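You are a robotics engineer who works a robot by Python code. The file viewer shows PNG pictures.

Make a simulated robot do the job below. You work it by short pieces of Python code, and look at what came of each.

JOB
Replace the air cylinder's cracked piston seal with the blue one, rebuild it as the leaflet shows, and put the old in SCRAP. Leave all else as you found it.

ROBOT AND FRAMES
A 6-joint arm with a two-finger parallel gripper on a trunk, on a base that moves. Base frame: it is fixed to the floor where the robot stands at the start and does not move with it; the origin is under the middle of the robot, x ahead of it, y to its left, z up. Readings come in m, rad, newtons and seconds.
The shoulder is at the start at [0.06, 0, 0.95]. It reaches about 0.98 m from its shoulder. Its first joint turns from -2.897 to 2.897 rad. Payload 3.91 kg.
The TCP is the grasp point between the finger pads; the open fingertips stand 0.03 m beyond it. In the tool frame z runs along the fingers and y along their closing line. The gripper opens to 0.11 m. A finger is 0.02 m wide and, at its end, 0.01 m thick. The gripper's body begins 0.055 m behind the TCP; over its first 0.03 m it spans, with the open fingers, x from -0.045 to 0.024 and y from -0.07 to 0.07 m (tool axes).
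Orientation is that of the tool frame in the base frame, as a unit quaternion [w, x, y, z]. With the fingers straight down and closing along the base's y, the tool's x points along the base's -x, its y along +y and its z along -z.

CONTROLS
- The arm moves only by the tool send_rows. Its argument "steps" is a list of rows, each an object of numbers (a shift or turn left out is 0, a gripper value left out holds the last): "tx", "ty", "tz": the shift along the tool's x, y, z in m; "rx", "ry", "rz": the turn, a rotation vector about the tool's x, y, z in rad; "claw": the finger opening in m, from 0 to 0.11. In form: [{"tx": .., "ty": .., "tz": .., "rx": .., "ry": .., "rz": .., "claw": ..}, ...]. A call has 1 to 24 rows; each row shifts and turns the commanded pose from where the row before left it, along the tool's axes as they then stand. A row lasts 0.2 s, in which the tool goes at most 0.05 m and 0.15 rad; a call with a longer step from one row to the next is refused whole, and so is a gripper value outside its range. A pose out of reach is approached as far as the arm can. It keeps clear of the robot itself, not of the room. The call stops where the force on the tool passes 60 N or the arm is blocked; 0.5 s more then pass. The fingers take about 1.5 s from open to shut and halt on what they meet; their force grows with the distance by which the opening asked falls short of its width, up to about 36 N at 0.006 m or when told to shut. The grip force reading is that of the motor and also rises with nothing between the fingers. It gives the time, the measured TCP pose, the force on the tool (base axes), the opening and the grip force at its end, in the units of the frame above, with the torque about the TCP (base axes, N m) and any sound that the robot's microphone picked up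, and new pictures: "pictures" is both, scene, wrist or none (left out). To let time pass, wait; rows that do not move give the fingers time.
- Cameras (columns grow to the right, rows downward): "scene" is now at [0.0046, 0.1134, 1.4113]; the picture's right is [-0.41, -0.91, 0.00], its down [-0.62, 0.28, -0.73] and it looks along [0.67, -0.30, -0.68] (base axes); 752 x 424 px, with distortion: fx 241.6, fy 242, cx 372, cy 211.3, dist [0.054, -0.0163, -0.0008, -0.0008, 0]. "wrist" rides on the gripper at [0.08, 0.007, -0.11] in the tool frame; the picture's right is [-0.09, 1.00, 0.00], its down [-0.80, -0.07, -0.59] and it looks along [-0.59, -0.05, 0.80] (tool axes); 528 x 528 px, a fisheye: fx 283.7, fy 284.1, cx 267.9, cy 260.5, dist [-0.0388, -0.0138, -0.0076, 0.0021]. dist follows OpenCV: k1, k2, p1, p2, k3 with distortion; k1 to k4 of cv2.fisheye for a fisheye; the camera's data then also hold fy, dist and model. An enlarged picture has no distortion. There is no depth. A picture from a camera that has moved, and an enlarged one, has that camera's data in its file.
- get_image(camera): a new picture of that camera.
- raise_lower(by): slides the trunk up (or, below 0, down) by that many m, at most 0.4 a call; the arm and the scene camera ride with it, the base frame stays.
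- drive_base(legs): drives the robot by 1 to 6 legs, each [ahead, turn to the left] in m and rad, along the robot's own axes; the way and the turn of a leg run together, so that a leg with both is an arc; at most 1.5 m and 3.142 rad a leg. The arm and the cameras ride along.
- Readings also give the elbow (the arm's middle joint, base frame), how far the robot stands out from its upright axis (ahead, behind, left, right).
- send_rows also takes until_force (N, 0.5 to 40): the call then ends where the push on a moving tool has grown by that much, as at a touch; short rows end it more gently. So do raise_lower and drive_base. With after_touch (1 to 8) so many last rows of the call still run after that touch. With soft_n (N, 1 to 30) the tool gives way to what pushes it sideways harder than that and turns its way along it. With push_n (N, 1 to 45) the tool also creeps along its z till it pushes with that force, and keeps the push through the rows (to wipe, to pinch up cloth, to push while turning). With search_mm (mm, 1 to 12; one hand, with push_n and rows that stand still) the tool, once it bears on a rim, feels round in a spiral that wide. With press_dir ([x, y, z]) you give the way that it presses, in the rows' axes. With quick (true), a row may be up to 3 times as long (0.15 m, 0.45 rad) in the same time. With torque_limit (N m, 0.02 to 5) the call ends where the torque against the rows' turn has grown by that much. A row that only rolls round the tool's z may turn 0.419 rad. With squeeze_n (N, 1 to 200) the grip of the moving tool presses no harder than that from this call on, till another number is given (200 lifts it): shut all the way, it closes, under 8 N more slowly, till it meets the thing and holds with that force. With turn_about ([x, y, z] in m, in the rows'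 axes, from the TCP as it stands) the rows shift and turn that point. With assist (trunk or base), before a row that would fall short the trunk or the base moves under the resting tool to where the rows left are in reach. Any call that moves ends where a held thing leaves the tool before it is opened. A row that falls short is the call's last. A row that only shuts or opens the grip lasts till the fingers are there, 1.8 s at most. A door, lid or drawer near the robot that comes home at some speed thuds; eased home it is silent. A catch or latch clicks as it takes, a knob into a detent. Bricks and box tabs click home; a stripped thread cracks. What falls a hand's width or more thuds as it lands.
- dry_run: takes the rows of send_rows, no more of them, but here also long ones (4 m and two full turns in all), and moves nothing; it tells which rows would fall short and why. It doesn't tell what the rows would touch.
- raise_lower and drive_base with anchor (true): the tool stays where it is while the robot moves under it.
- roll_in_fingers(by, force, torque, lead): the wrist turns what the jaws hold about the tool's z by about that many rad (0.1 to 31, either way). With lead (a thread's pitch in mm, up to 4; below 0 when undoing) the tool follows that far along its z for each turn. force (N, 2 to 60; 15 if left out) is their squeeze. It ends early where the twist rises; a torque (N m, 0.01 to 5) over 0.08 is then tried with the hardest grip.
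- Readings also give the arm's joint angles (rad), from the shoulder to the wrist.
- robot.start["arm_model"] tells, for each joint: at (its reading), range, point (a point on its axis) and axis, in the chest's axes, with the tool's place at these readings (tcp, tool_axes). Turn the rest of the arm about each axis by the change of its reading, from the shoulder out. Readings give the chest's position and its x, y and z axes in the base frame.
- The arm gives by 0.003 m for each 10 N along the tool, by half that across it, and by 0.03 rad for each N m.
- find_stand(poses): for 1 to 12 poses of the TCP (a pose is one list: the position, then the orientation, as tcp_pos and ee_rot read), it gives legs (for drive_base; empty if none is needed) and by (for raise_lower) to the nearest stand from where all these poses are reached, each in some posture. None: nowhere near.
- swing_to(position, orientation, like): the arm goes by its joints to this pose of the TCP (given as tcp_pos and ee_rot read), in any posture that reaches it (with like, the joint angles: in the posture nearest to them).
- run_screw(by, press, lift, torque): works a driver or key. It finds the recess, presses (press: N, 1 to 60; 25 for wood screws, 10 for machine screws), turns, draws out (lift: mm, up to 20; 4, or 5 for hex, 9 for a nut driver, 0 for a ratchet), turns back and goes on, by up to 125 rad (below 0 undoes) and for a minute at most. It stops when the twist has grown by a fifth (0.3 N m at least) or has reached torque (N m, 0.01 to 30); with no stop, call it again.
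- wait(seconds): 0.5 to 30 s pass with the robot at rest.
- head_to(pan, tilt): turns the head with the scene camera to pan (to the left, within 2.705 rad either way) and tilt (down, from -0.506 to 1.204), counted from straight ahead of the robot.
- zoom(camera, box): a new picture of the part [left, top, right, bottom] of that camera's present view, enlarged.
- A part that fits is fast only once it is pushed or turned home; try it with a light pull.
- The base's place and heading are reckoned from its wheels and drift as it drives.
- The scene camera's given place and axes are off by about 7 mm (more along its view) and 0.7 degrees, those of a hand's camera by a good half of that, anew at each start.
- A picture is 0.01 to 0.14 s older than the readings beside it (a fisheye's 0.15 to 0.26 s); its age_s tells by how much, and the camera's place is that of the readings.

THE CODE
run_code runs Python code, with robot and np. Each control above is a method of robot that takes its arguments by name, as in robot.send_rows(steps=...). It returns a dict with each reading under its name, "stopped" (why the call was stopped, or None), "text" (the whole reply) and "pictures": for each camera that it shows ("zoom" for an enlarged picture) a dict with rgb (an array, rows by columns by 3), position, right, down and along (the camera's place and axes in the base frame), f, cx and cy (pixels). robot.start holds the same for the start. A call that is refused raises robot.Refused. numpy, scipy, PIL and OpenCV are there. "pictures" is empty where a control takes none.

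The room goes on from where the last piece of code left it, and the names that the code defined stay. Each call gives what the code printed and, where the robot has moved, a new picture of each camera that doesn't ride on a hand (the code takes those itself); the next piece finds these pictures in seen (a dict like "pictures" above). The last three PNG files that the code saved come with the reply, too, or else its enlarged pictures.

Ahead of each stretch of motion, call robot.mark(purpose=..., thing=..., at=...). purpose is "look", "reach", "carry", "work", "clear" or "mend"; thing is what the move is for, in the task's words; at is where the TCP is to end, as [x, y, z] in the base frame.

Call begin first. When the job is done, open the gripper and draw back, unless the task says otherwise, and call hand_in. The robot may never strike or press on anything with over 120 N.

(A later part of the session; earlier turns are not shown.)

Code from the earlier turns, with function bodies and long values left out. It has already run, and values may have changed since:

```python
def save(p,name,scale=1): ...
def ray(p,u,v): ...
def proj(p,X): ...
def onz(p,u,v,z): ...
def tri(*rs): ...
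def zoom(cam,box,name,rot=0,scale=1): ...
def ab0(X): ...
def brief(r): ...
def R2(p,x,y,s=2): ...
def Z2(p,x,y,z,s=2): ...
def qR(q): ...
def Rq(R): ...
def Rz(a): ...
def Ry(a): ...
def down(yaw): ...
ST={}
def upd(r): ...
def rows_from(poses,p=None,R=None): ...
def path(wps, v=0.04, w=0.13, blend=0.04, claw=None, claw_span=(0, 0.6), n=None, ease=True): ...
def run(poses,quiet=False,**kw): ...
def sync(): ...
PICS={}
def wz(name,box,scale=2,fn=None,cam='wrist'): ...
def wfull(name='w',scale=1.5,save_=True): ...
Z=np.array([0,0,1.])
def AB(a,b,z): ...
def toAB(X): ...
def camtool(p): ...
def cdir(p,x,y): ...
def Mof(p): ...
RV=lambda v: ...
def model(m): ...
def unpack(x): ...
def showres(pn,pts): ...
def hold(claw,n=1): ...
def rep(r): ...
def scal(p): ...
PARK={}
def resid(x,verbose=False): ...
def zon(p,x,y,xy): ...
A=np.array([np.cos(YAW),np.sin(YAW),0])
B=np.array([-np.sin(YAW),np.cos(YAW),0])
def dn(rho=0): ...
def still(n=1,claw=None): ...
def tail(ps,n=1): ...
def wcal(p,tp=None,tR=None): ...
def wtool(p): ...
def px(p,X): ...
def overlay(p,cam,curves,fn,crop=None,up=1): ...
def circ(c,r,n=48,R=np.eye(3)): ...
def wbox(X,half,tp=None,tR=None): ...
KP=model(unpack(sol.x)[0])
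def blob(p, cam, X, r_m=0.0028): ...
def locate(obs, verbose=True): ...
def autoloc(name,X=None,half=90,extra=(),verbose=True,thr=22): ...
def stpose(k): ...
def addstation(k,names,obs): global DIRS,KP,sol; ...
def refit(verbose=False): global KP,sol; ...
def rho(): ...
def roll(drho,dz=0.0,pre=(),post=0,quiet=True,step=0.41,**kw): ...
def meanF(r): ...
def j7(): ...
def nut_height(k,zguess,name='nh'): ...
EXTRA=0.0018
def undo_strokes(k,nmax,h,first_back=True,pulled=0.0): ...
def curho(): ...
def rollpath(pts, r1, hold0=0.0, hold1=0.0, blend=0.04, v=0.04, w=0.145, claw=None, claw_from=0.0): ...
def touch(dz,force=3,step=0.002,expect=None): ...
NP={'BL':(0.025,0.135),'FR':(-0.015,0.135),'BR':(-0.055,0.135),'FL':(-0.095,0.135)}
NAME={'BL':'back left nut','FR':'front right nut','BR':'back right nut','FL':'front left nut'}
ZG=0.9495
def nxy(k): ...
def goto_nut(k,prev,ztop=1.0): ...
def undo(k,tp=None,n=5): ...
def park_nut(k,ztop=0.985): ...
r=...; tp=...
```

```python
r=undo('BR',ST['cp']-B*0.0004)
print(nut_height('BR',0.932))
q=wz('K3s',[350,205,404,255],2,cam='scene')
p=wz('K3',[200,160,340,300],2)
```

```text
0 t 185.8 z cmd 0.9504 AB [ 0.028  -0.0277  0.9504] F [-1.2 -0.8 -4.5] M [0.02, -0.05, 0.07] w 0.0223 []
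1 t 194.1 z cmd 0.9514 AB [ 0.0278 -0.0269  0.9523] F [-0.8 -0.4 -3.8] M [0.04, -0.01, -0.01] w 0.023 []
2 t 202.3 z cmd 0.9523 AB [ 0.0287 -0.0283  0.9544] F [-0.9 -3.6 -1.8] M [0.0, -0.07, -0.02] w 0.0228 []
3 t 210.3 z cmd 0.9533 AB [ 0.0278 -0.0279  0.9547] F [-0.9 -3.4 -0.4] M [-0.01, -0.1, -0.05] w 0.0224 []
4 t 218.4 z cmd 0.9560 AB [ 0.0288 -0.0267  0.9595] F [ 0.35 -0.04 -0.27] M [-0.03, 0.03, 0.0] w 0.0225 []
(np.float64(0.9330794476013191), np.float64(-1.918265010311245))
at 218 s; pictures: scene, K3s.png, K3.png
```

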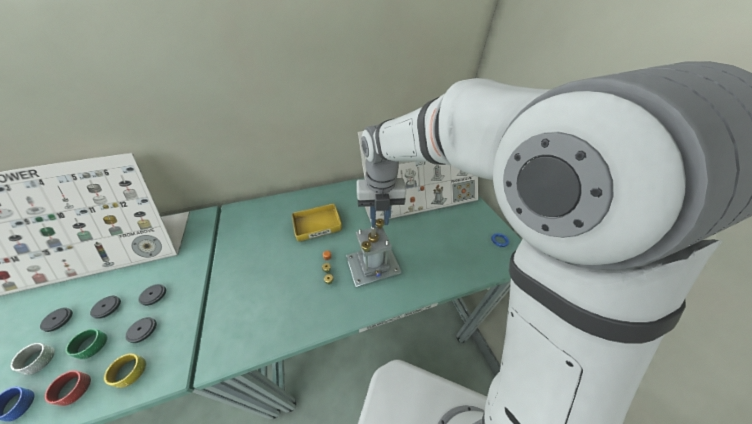

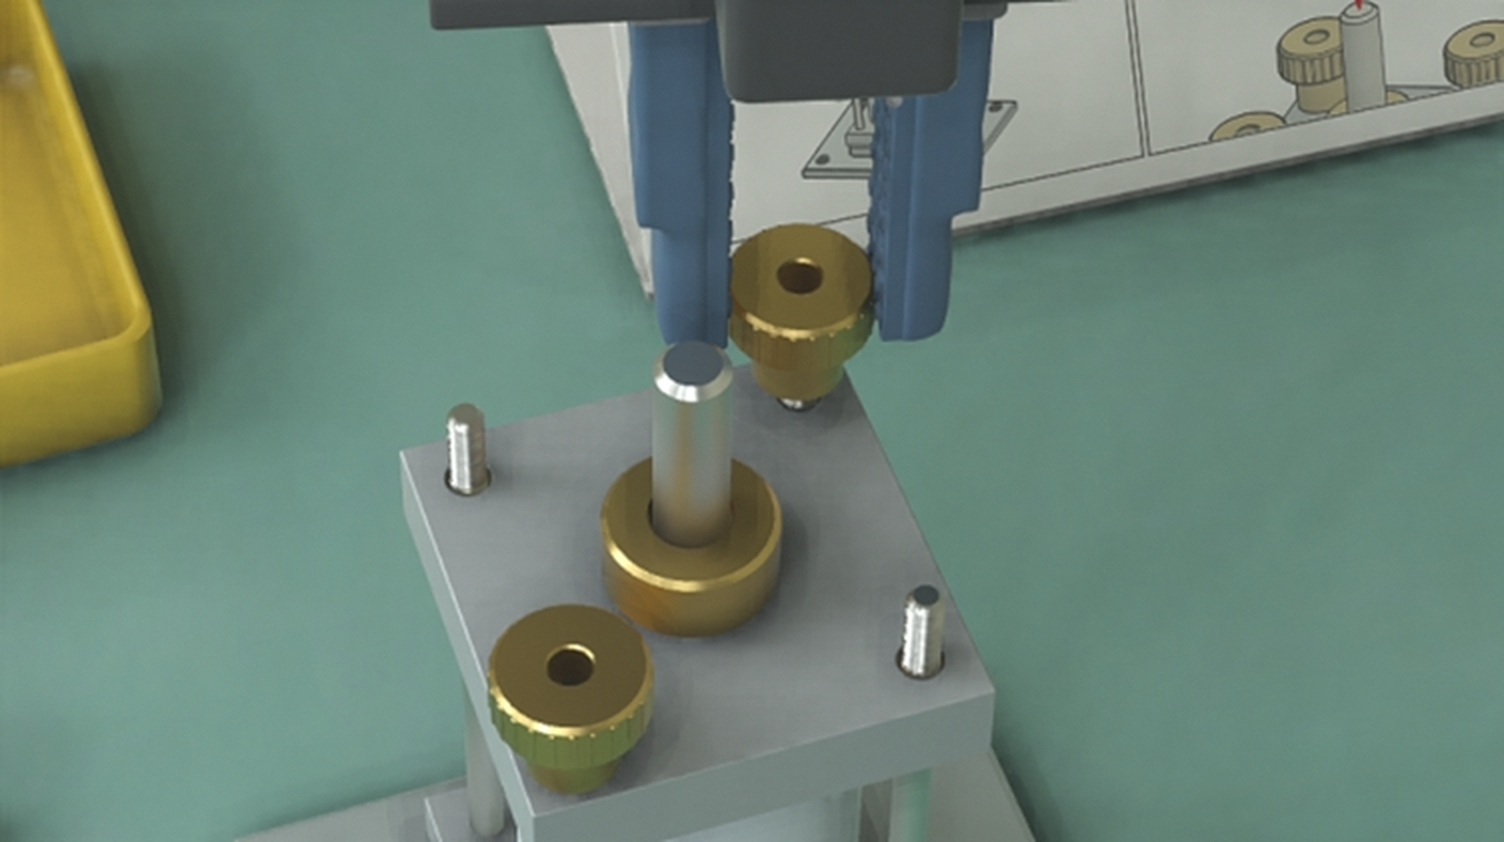

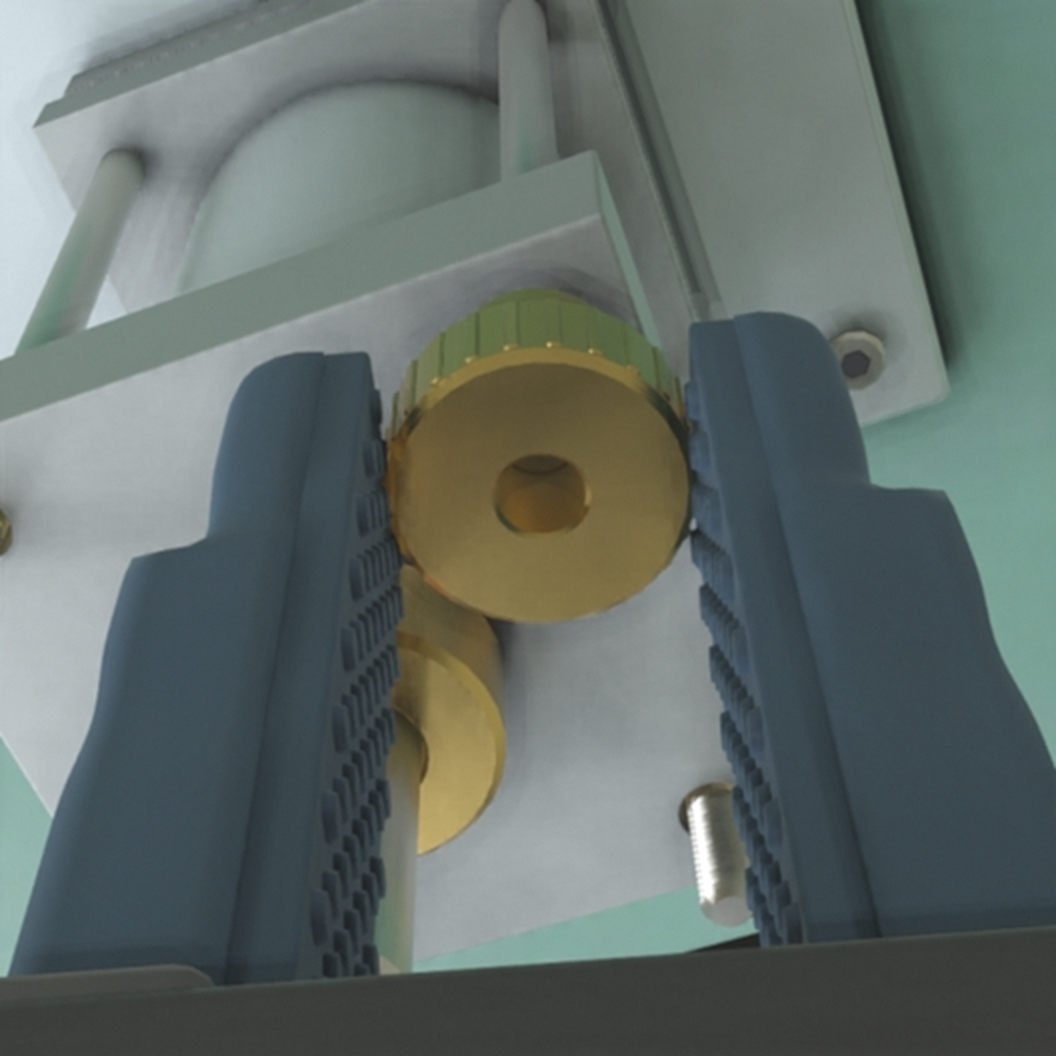

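```python
ST['cp']=ST['cp']+Z*0.002
r=park_nut('BR',1.008)
p=wz('J3',[200,160,340,300],2)
if r is not None and r['stopped'] and abs(ST['cp'][2]-0.824)<0.004:
    r=goto_nut('FL','BR',0.985)
    p=wz('K1',[200,160,340,300],2)
    tp,tR=autoloc('K2',half=100,thr=12)
```

```text
t 219.4 | stop None | AB [ 0.0279 -0.0274  0.9725] err mm [-0.3  0.7  0.5] mrad [ 1.  4. -3.] | F [0.7, 0.6, -0.1] M [-0.03, -0.01, 0.02] | w 0.0225 ff 20.1 | j [-0.712, 0.244, 0.0, 1.847, -0.002, 1.054, -2.845] []
t 224.6 | stop None | AB [-0.0564  0.1359  0.8335] err mm [-1.   1.3  0.5] mrad [3. 4. 4.] | F [0.0, 1.0, 0.0] M [0.03, -0.01, 0.02] | w 0.0225 ff 19.5 | j [-1.105, 0.36, 0.0, 2.131, 0.005, 0.654, 0.431] []
t 226.3 | stop stopped in row 6: the force on the tool changed by as much as was asked; the commanded pose now lies on the row's line, as far along as the tool got | AB [-0.0562  0.1361  0.825 ] err mm [-0.7  1.4  0. ] mrad [3. 6. 4.] | F [0.5, -1.5, 1.2] M [0.0, 0.0, 0.0] | w 0.0225 ff 19.8 | j [-1.107, 0.379, 0.0, 2.135, 0.005, 0.634, 0.433] ["stopped in row 6: the force on the tool changed by as much as was asked; the commanded pose now lies on the row's line, as far along as the tool got"]
t 233.3 | stop None | AB [-0.027   0.0285  0.9492] err mm [ 0.8  0.1 -0.3] mrad [ 0.  0. -2.] | F [-0.6, 0.4, 0.7] M [0.0, 0.01, 0.0] | w 0.0309 ff 0.0 | j [-0.848, 0.161, 0.0, 2.032, -0.002, 0.951, 2.864] ['mean force: [-0.01, 0.64, 1.21]']
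screws [(296, 405), (712, 606)]
true AB [-0.0275  0.0282  0.9484] true-cmd mm (A,B,z) [ 0.25  0.12 -1.07] rot [-1.2  1.3 -2.1] | from reading [-0.9  0.2 -0.4  0.4  0.7  0.4] res [ 0.2  0.7 -0.4 -0.5]
at 233 s; pictures: scene, J3.png, K1.png, K2.png
```

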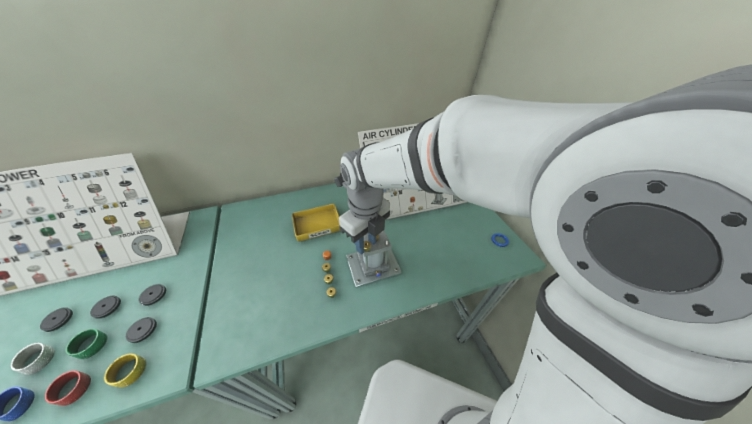

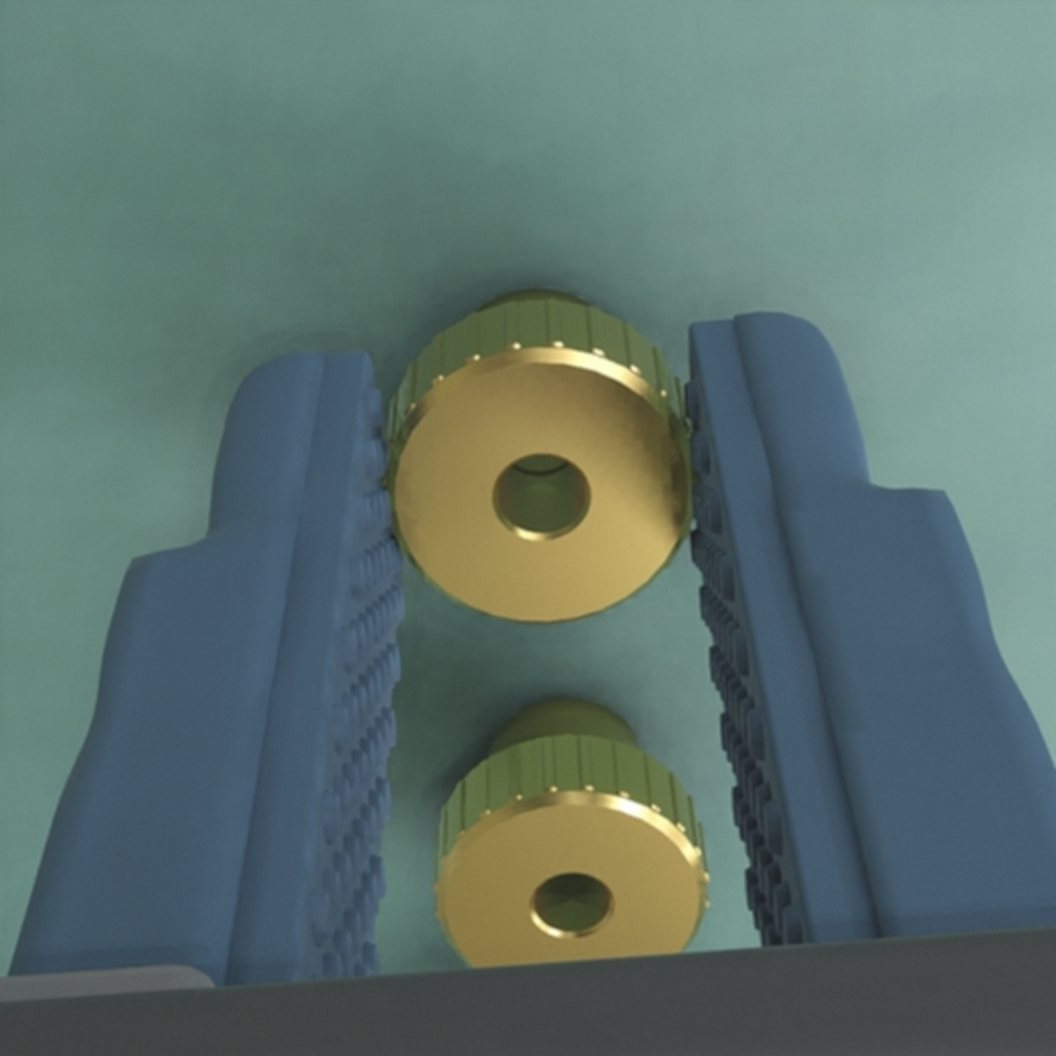

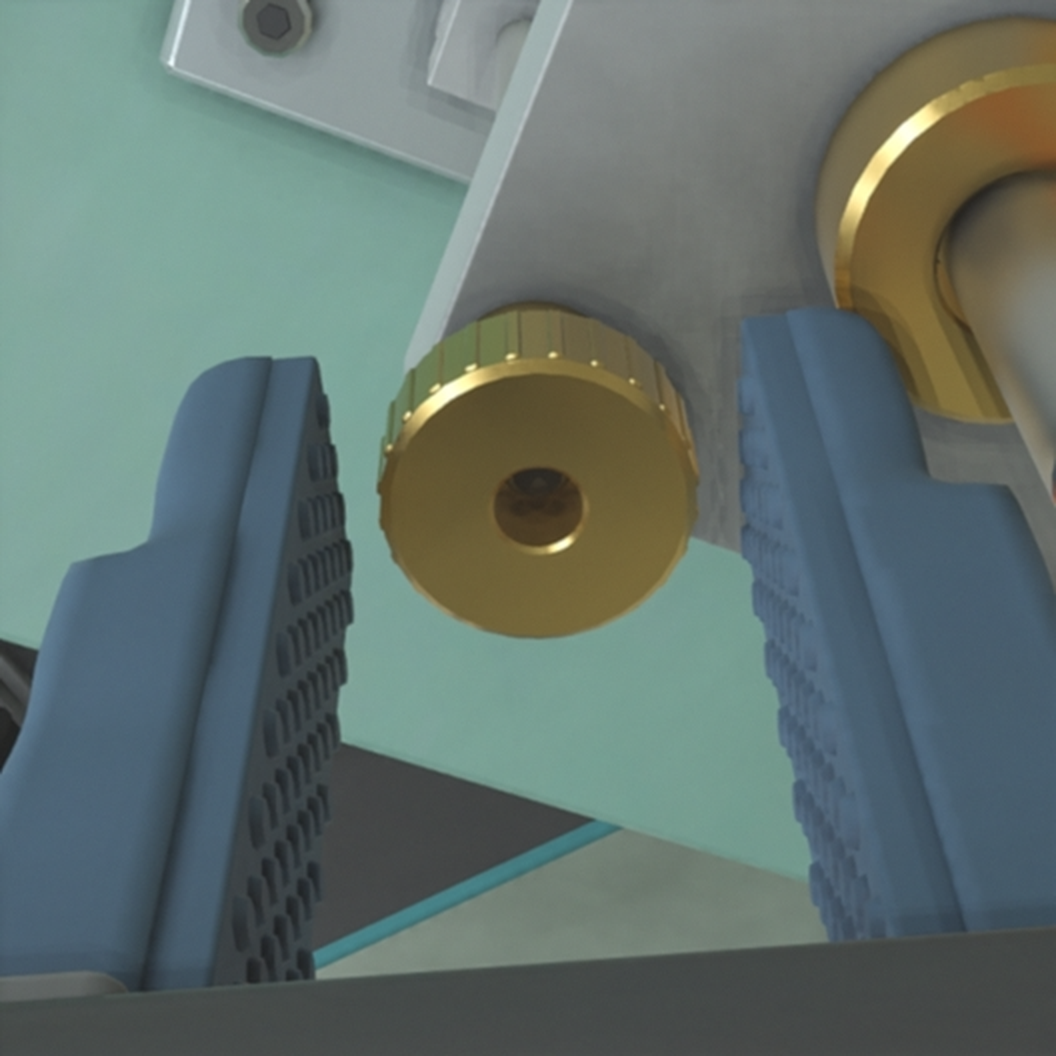

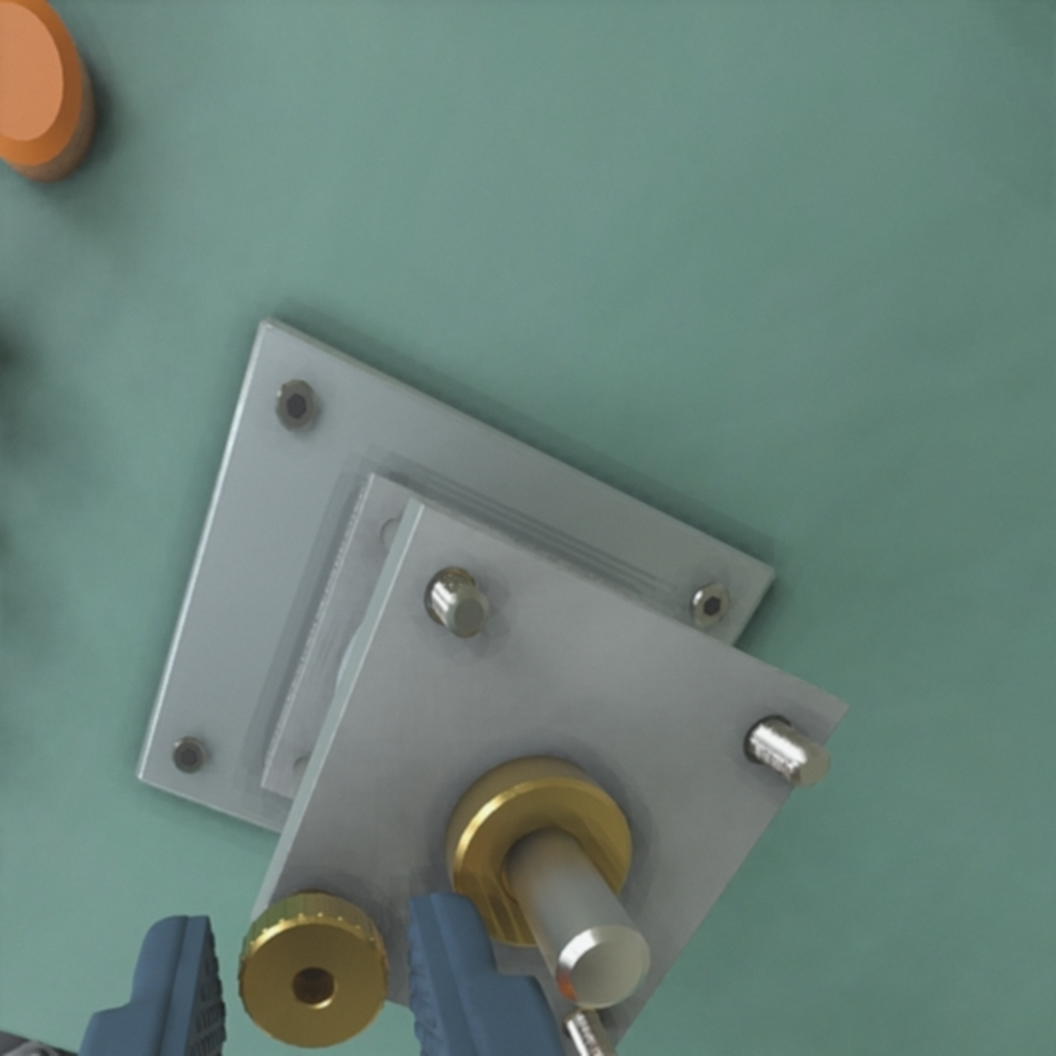

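```python
r=undo('FL',ST['cp']-Z*0.0011+A*0.0002)
print(nut_height('FL',0.932))
q=wz('K3s',[340,215,404,265],2,cam='scene')
p=wz('K3',[200,160,340,300],2)
```

```text
0 t 237.4 z cmd 0.9505 AB [-0.0282  0.0276  0.9519] F [ 1.6 -3.  -3.8] M [0.02, -0.01, -0.01] w 0.0228 []
1 t 245.3 z cmd 0.9514 AB [-0.0276  0.0286  0.9515] F [-3.1 -2.7  0.5] M [-0.01, -0.03, -0.01] w 0.023 []
2 t 252.9 z cmd 0.9524 AB [-0.0286  0.0282  0.9542] F [ 2.4 -0.7 -0.6] M [-0.05, -0.09, 0.0] w 0.0224 []
3 t 260.6 z cmd 0.9533 AB [-0.0278  0.0282  0.956 ] F [-2.4 -2.1 -1. ] M [-0.03, -0.02, -0.03] w 0.0229 []
4 t 268.8 z cmd 0.9561 AB [-0.0281  0.0283  0.9586] F [-0.41 -0.11 -0.73] M [0.03, 0.03, 0.02] w 0.0229 []
(np.float64(0.9315342796026971), np.float64(-1.7893023262175802))
at 269 s; pictures: scene, K3s.png, K3.png
```

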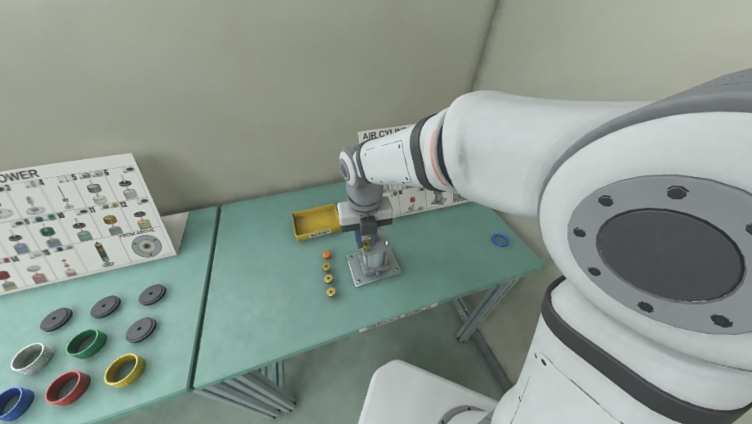

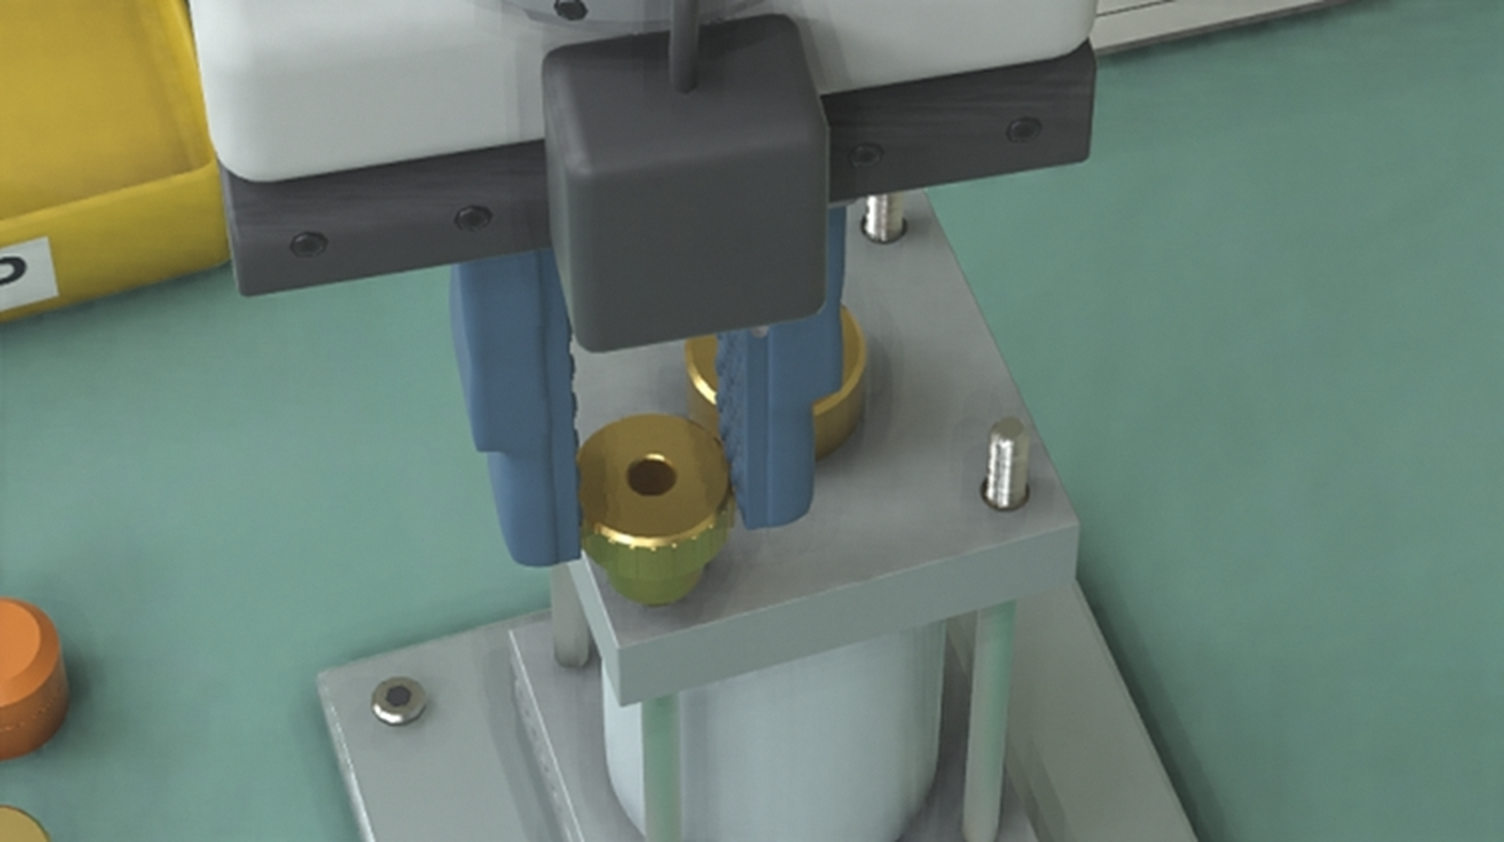

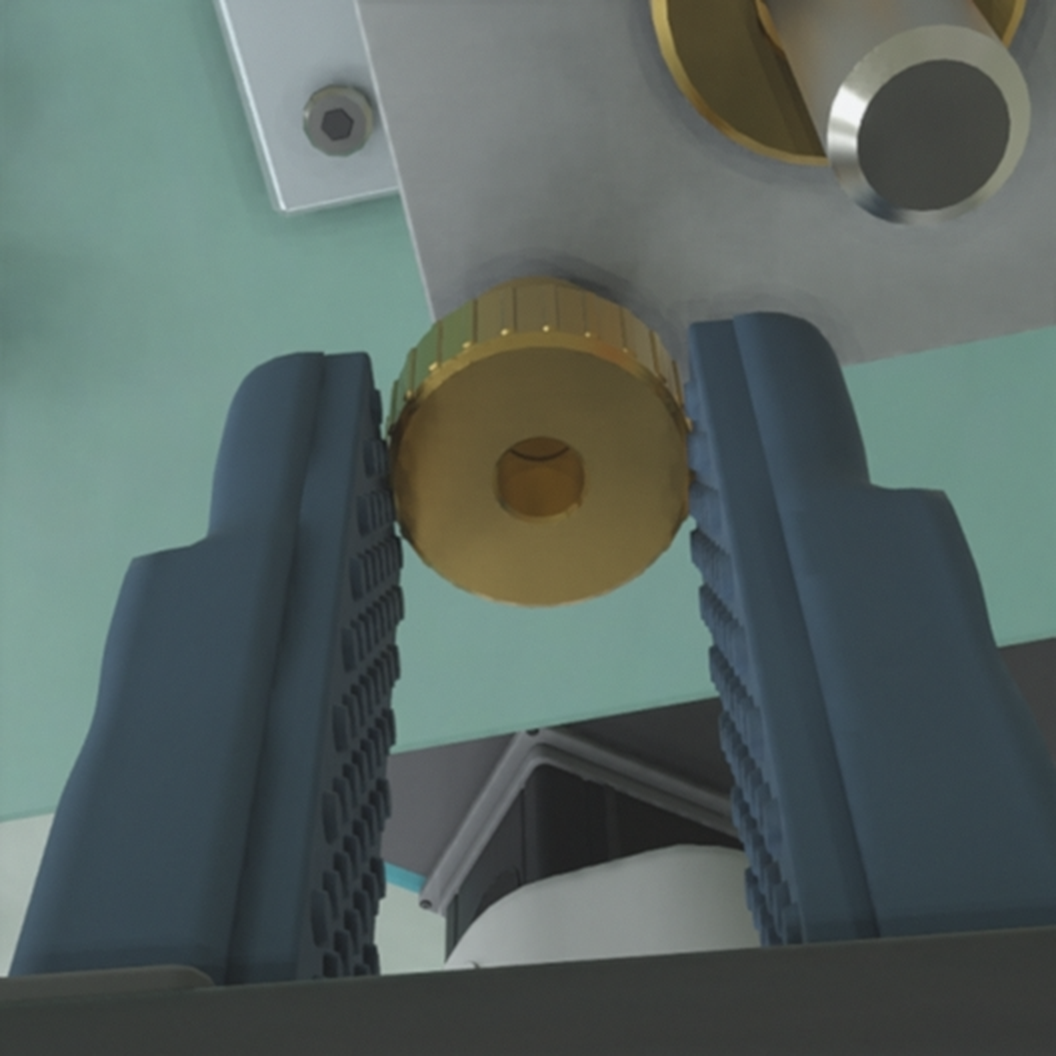

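```python
q=scal(PICS['K3s']); c1=Z2(q,618,649,0.905); c2=Z2(q,1078,522,0.905); print(toAB(c1),toAB(c2),zon(q,621,706,c1))
ST['cp']=ST['cp']+Z*0.002
r=park_nut('FL',0.98)
if r is not None and r['stopped'] and abs(ST['cp'][2]-0.825)<0.004:
    robot.mark(purpose='clear',thing=NAME['FL'],at=list(ST['cp']+Z*0.03))
    r=run(hold(0.034),quiet=True)
    robot.mark(purpose='reach',thing='cylinder head',at=list(AB(0,0,0.925)))
    p0=ST['cp'].copy()
    ps=path([(p0*[1,1,0]+Z*1.0,dn(0)),(AB(0.0003,0,1.0),dn(0)),(AB(0.0003,0,0.947),dn(0))],blend=[0.04,0.015],claw=0.086,claw_span=(0.2,1))
    r=run(tail(ps,3))
    tp,tR=autoloc('L1',X=AB(0,0,0.85),half=100,thr=12)
    q=wz('L1s',[300,205,410,305],2,cam='scene')
```

```text
[-0.0371  0.037   0.905 ] [-0.0367 -0.0365  0.905 ] 0.8900162841305432
t 269.8 | stop None | AB [-0.0281  0.0291  0.9718] err mm [ 0.   1.  -0.3] mrad [ 1.  4. -1.] | F [-0.6, -0.1, -1.4] M [0.01, -0.01, 0.01] | w 0.0229 ff 19.9 | j [-0.85, 0.133, 0.0, 1.997, -0.003, 1.016, -2.847] []
t 275.1 | stop None | AB [-0.0948  0.1346  0.8324] err mm [ 0.1 -0.5 -0.6] mrad [-2.  2.  4.] | F [0.2, 0.2, -0.2] M [0.02, 0.0, -0.01] | w 0.0229 ff 20.7 | j [-1.15, 0.297, 0.0, 2.243, -0.002, 0.602, 0.482] []
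t 276.6 | stop stopped in row 5: the force on the tool changed by as much as was asked; the commanded pose now lies on the row's line, as far along as the tool got | AB [-0.095   0.1351  0.8266] err mm [0.1 0.1 0. ] mrad [-2.  0. -2.] | F [-0.8, 0.0, 0.0] M [0.04, 0.01, 0.01] | w 0.0229 ff 20.1 | j [-1.15, 0.309, 0.0, 2.244, -0.002, 0.588, 0.487] ["stopped in row 5: the force on the tool changed by as much as was asked; the commanded pose now lies on the row's line, as far along as the tool got"]
t 280.2 | stop None | AB [0.0003 0.0001 0.9465] err mm [ 0.   0.1 -0.5] mrad [-0. -2. -2.] | F [0.1, 0.8, -0.3] M [-0.01, 0.04, -0.01] | w 0.0862 ff 0.0 | j [-0.773, 0.215, 0.0, 1.967, 0.0, 0.958, 0.108] ['mean force: [0.5, -0.1, 0.18]']
screws [(790, 281), (221, 341)]
true AB [ 0.0006 -0.0002  0.9461] true-cmd mm (A,B,z) [ 0.28 -0.23 -0.88] rot [-0.4 -2.  -1.4] | from reading [-0.1  0.1 -0.6 -0.   0.   0.8] res [-0.6 -0.6  0.7  0.4]
at 280 s; pictures: scene, L1.png, L1s.png
```

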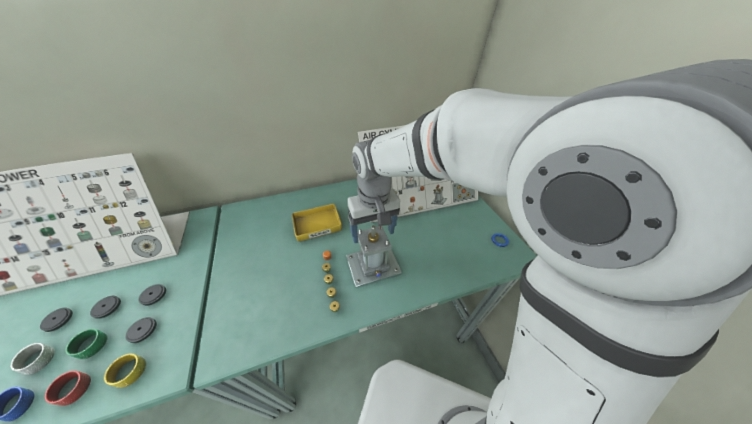

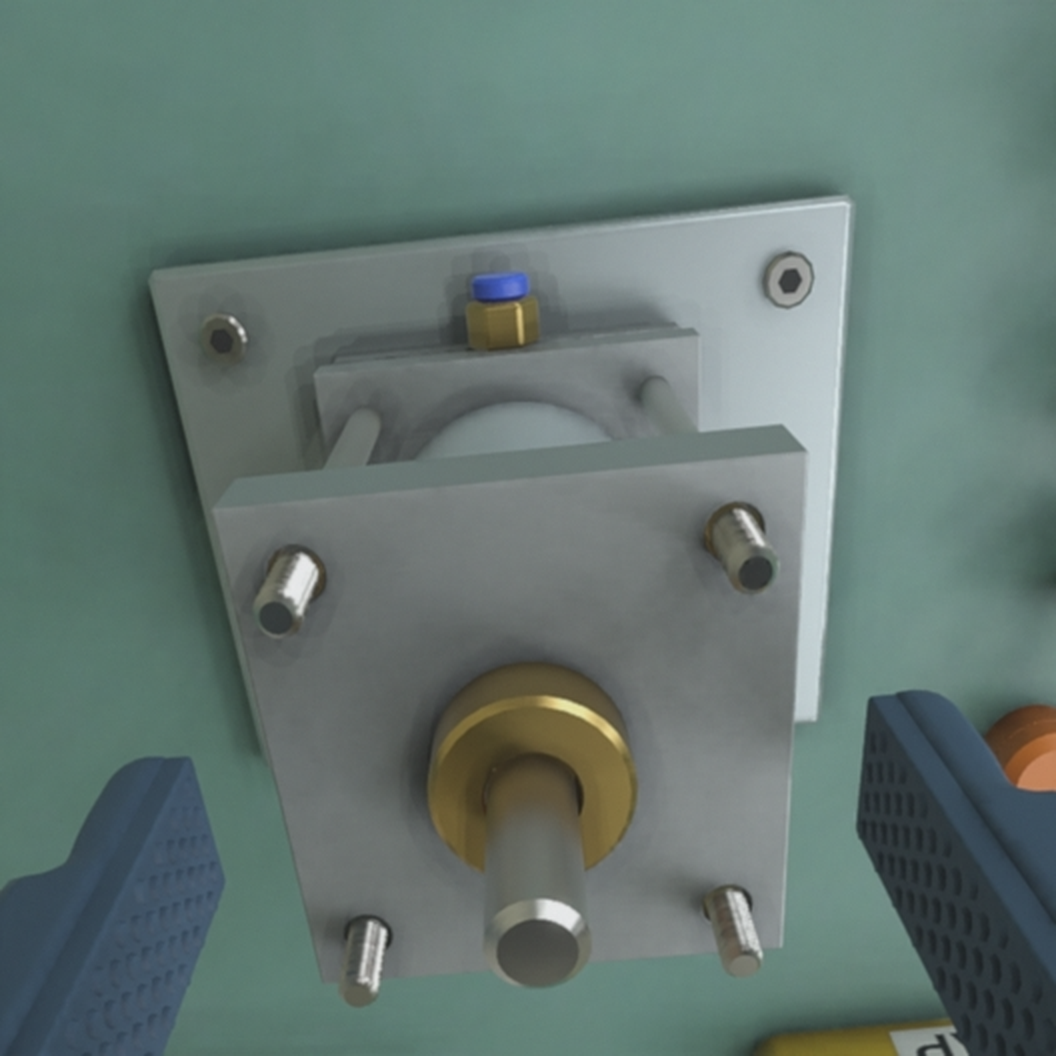

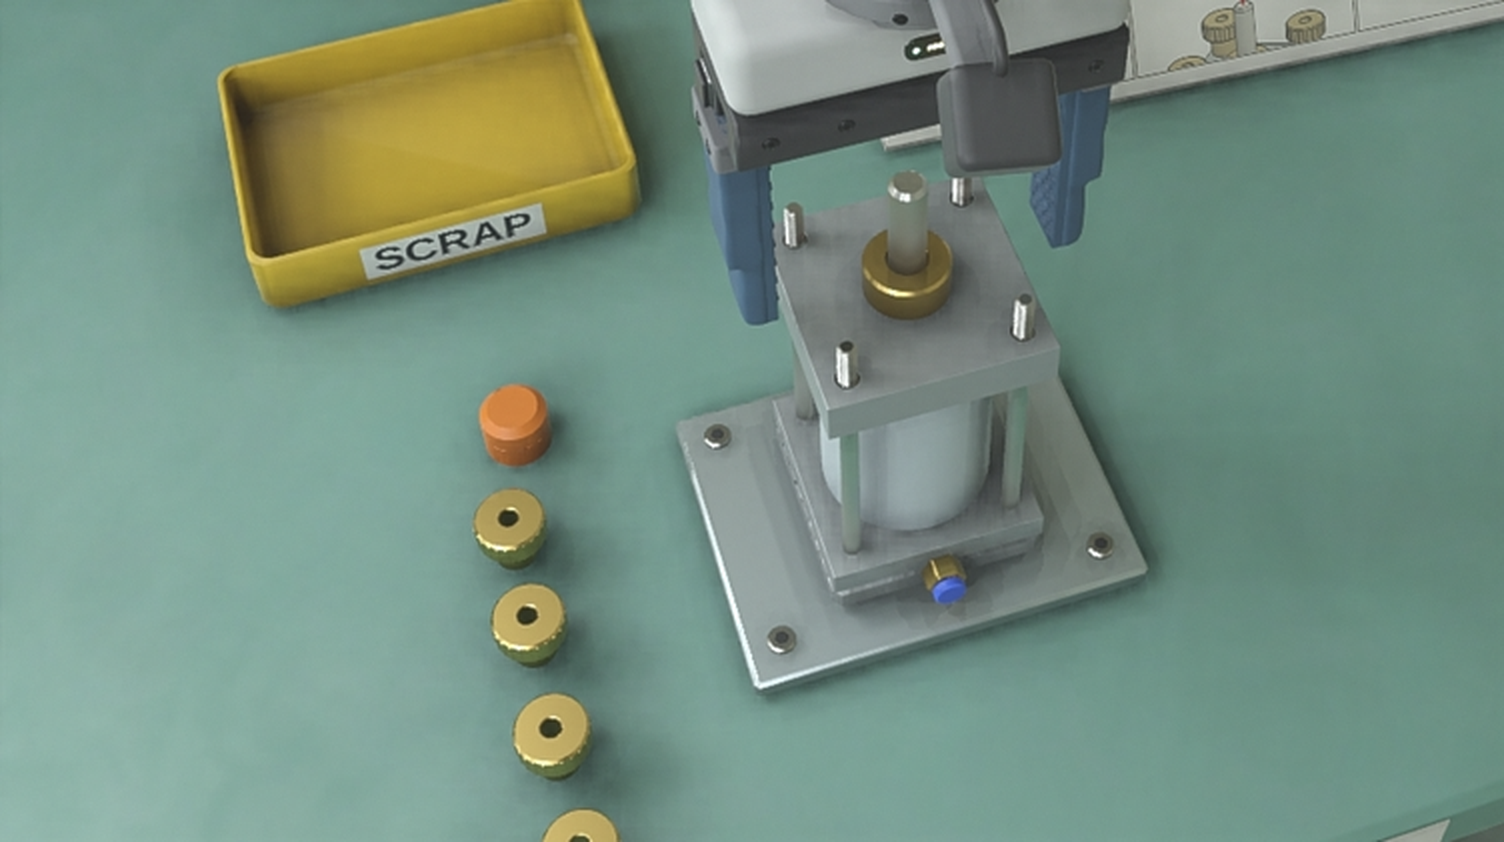

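```python
cam=wcal(PICS['L1'],tp,tR)
for k,uv in dict(FR=(276,618),FL=(755,572),BR=(360,993),BL=(742,963)).items(): print(k,zon(cam,*uv,KP['n'+k]),toAB(Z2(cam,*uv,0.9215)))
print('rod',toAB(Z2(cam,538,953,0.9527)))
ST['cp']=ST['cp']+np.array([0,0,-0.0006])
C0=AB(0.0003,0,0)
r=run(tail(path([(C0+Z*0.9225,dn(0))],v=0.01,claw=0.082),1))
r=run(hold(0.0)+still(4),squeeze_n=30)
p=wz('L2',[160,90,380,310],2)
tp,tR=autoloc('L3',X=AB(0,0,0.82),half=100,thr=12); GR={'head':(tp.copy(),tR.copy())}
robot.mark(purpose='work',thing='cylinder head',at=list(C0+Z*0.945))
r=run(tail(path([(C0+Z*0.945,dn(0))],v=0.004),2),until_force=14)
q=wz('L4s',[338,205,410,290],2,cam='scene')
```

```text
FR 0.9208116359732882 [-0.0279 -0.028   0.9215]
FL 0.9210053618884113 [-0.0279  0.0279  0.9215]
BR 0.9201159405790753 [ 0.0274 -0.0276  0.9215]
BL 0.9201975122694415 [0.0276 0.0276 0.9215]
rod [ 0.0012 -0.0003  0.9527]
t 281.6 | stop None | AB [-0.0003 -0.001   0.9238] err mm [-0.9 -0.7  1.3] mrad [-0. -2. -2.] | F [-0.7, 0.2, -0.9] M [0.02, 0.02, 0.0] | w 0.0824 ff 0.1 | j [-0.773, 0.243, 0.0, 1.997, 0.0, 0.901, 0.106] []
t 283.4 | stop None | AB [-0.0002 -0.0002  0.9242] err mm [-0.6  0.   1.7] mrad [ 0.  0. -2.] | F [-0.9, -0.3, 1.2] M [0.03, 0.03, 0.02] | w 0.0738 ff 28.1 | j [-0.773, 0.244, 0.0, 1.997, 0.0, 0.901, 0.108] ['mean force: [-0.17, 0.12, -0.05]']
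screws [(813, 313), (201, 378)]
true AB [ 0.0008 -0.0004  0.9233] true-cmd mm (A,B,z) [ 0.52 -0.39  0.8 ] rot [-0.2 -0.7 -0.8] | from reading [ 0.  -0.4 -0.6 -0.4 -0.1  0.5] res [-0.7 -0.3  0.5  0.2]
t 285.5 | stop None | AB [ 0.0001 -0.0001  0.9475] err mm [-0.2  0.   2.5] mrad [-0. -2. -2.] | F [-0.6, 0.3, -3.0] M [-0.03, 0.0, 0.0] | w 0.0738 ff 28.2 | j [-0.775, 0.213, 0.0, 1.965, 0.0, 0.96, 0.108] ['mean force: [0.02, -0.22, -2.45]']
at 286 s; pictures: scene, L2.png, L3.png, L4s.png
```

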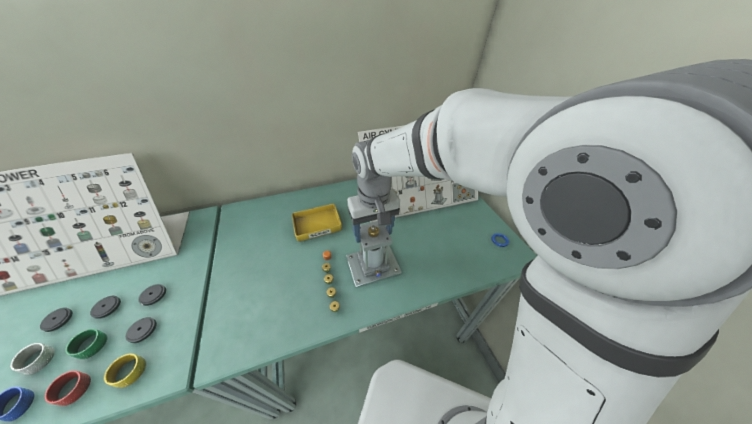

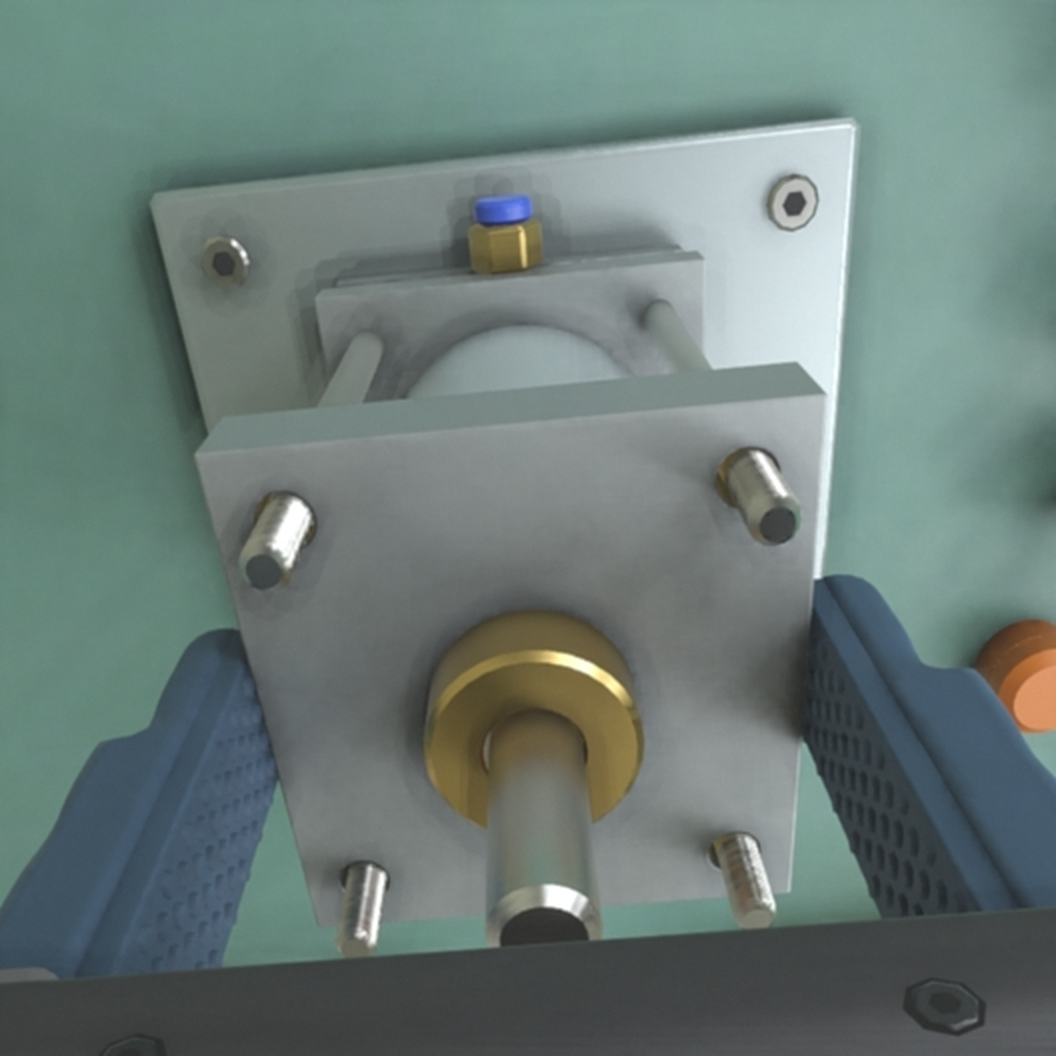

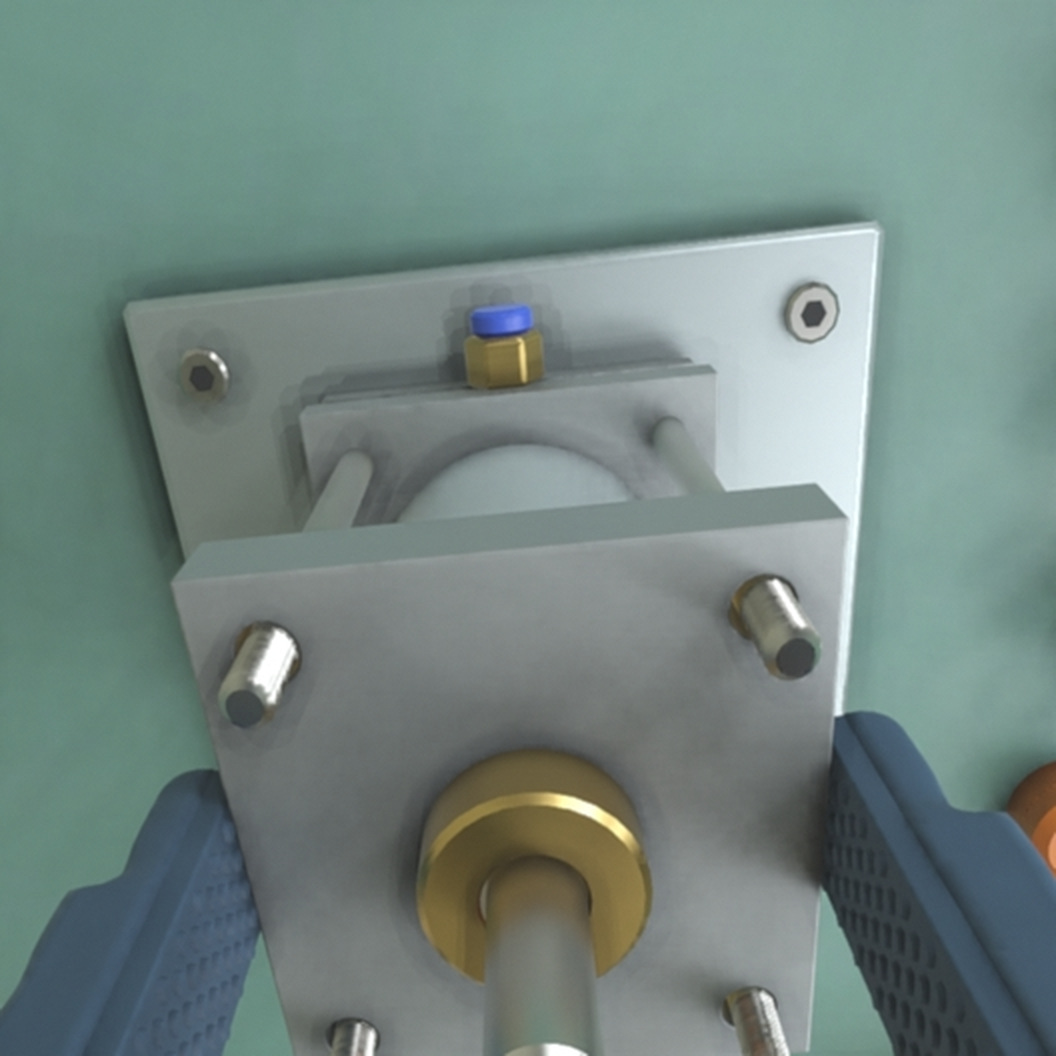

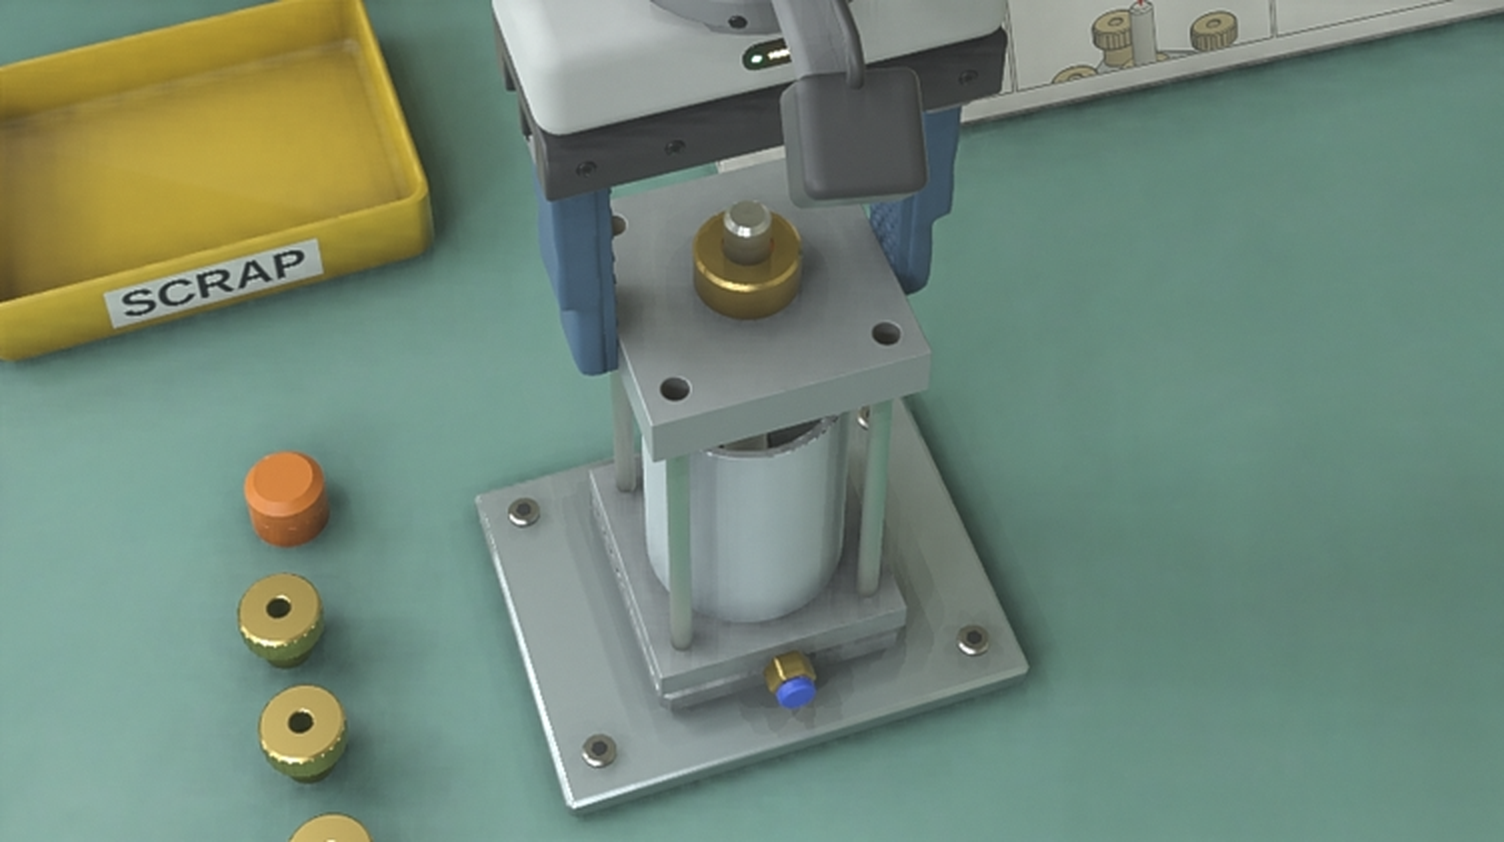

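```python
ST['cp']=ST['cp']+Z*0.0015
robot.mark(purpose='carry',thing='cylinder head',at=list(AB(0.03,0.225,0.815)))
r=run(path([(C0+Z*0.997,dn(0))],v=0.005,ease=False),until_force=5)
if not r['stopped']:
    r=run(path([(C0+Z*1.015,dn(0)),(AB(0.03,0.225,1.0),dn(0)),(AB(0.03,0.225,0.829),dn(0))],blend=[0.009,0.08]))
    r=touch(-0.022,force=3.5); PARK['head']=(ST['cp'].copy(),ST['cR'].copy())
p=wz('L5',[160,90,380,310],2)
q=wz('L5s',[338,205,410,290],2,cam='scene')
```

```text
t 288.1 | stop None | AB [0.0008 0.0018 0.9985] err mm [1.1 1.5 1.5] mrad [-0. -2. -2.] | F [0.5, 0.3, -1.8] M [-0.03, 0.02, -0.03] | w 0.0738 ff 28.2 | j [-0.775, 0.159, 0.0, 1.887, 0.0, 1.094, 0.108] []
t 291.0 | stop None | AB [0.0301 0.2249 0.8299] err mm [ 0.  -0.2  0.9] mrad [-0. -2. -2.] | F [-0.5, 0.1, -1.8] M [0.02, -0.03, 0.01] | w 0.0738 ff 27.9 | j [-1.19, 0.585, 0.0, 1.749, -0.002, 0.808, 0.524] []
t 293.1 | stop stopped in row 8: the force on the tool changed by as much as was asked; the commanded pose now lies on the row's line, as far along as the tool got | AB [0.0298 0.2258 0.8182] err mm [0.1 0.8 0. ] mrad [-2. -2. -2.] | F [-0.3, -0.4, -2.2] M [0.0, 0.0, 0.03] | w 0.0738 ff 27.9 | j [-1.19, 0.604, 0.0, 1.751, -0.002, 0.785, 0.524] ["stopped in row 8: the force on the tool changed by as much as was asked; the commanded pose now lies on the row's line, as far along as the tool got"]
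at 293 s; pictures: scene, L5.png, L5s.png
```

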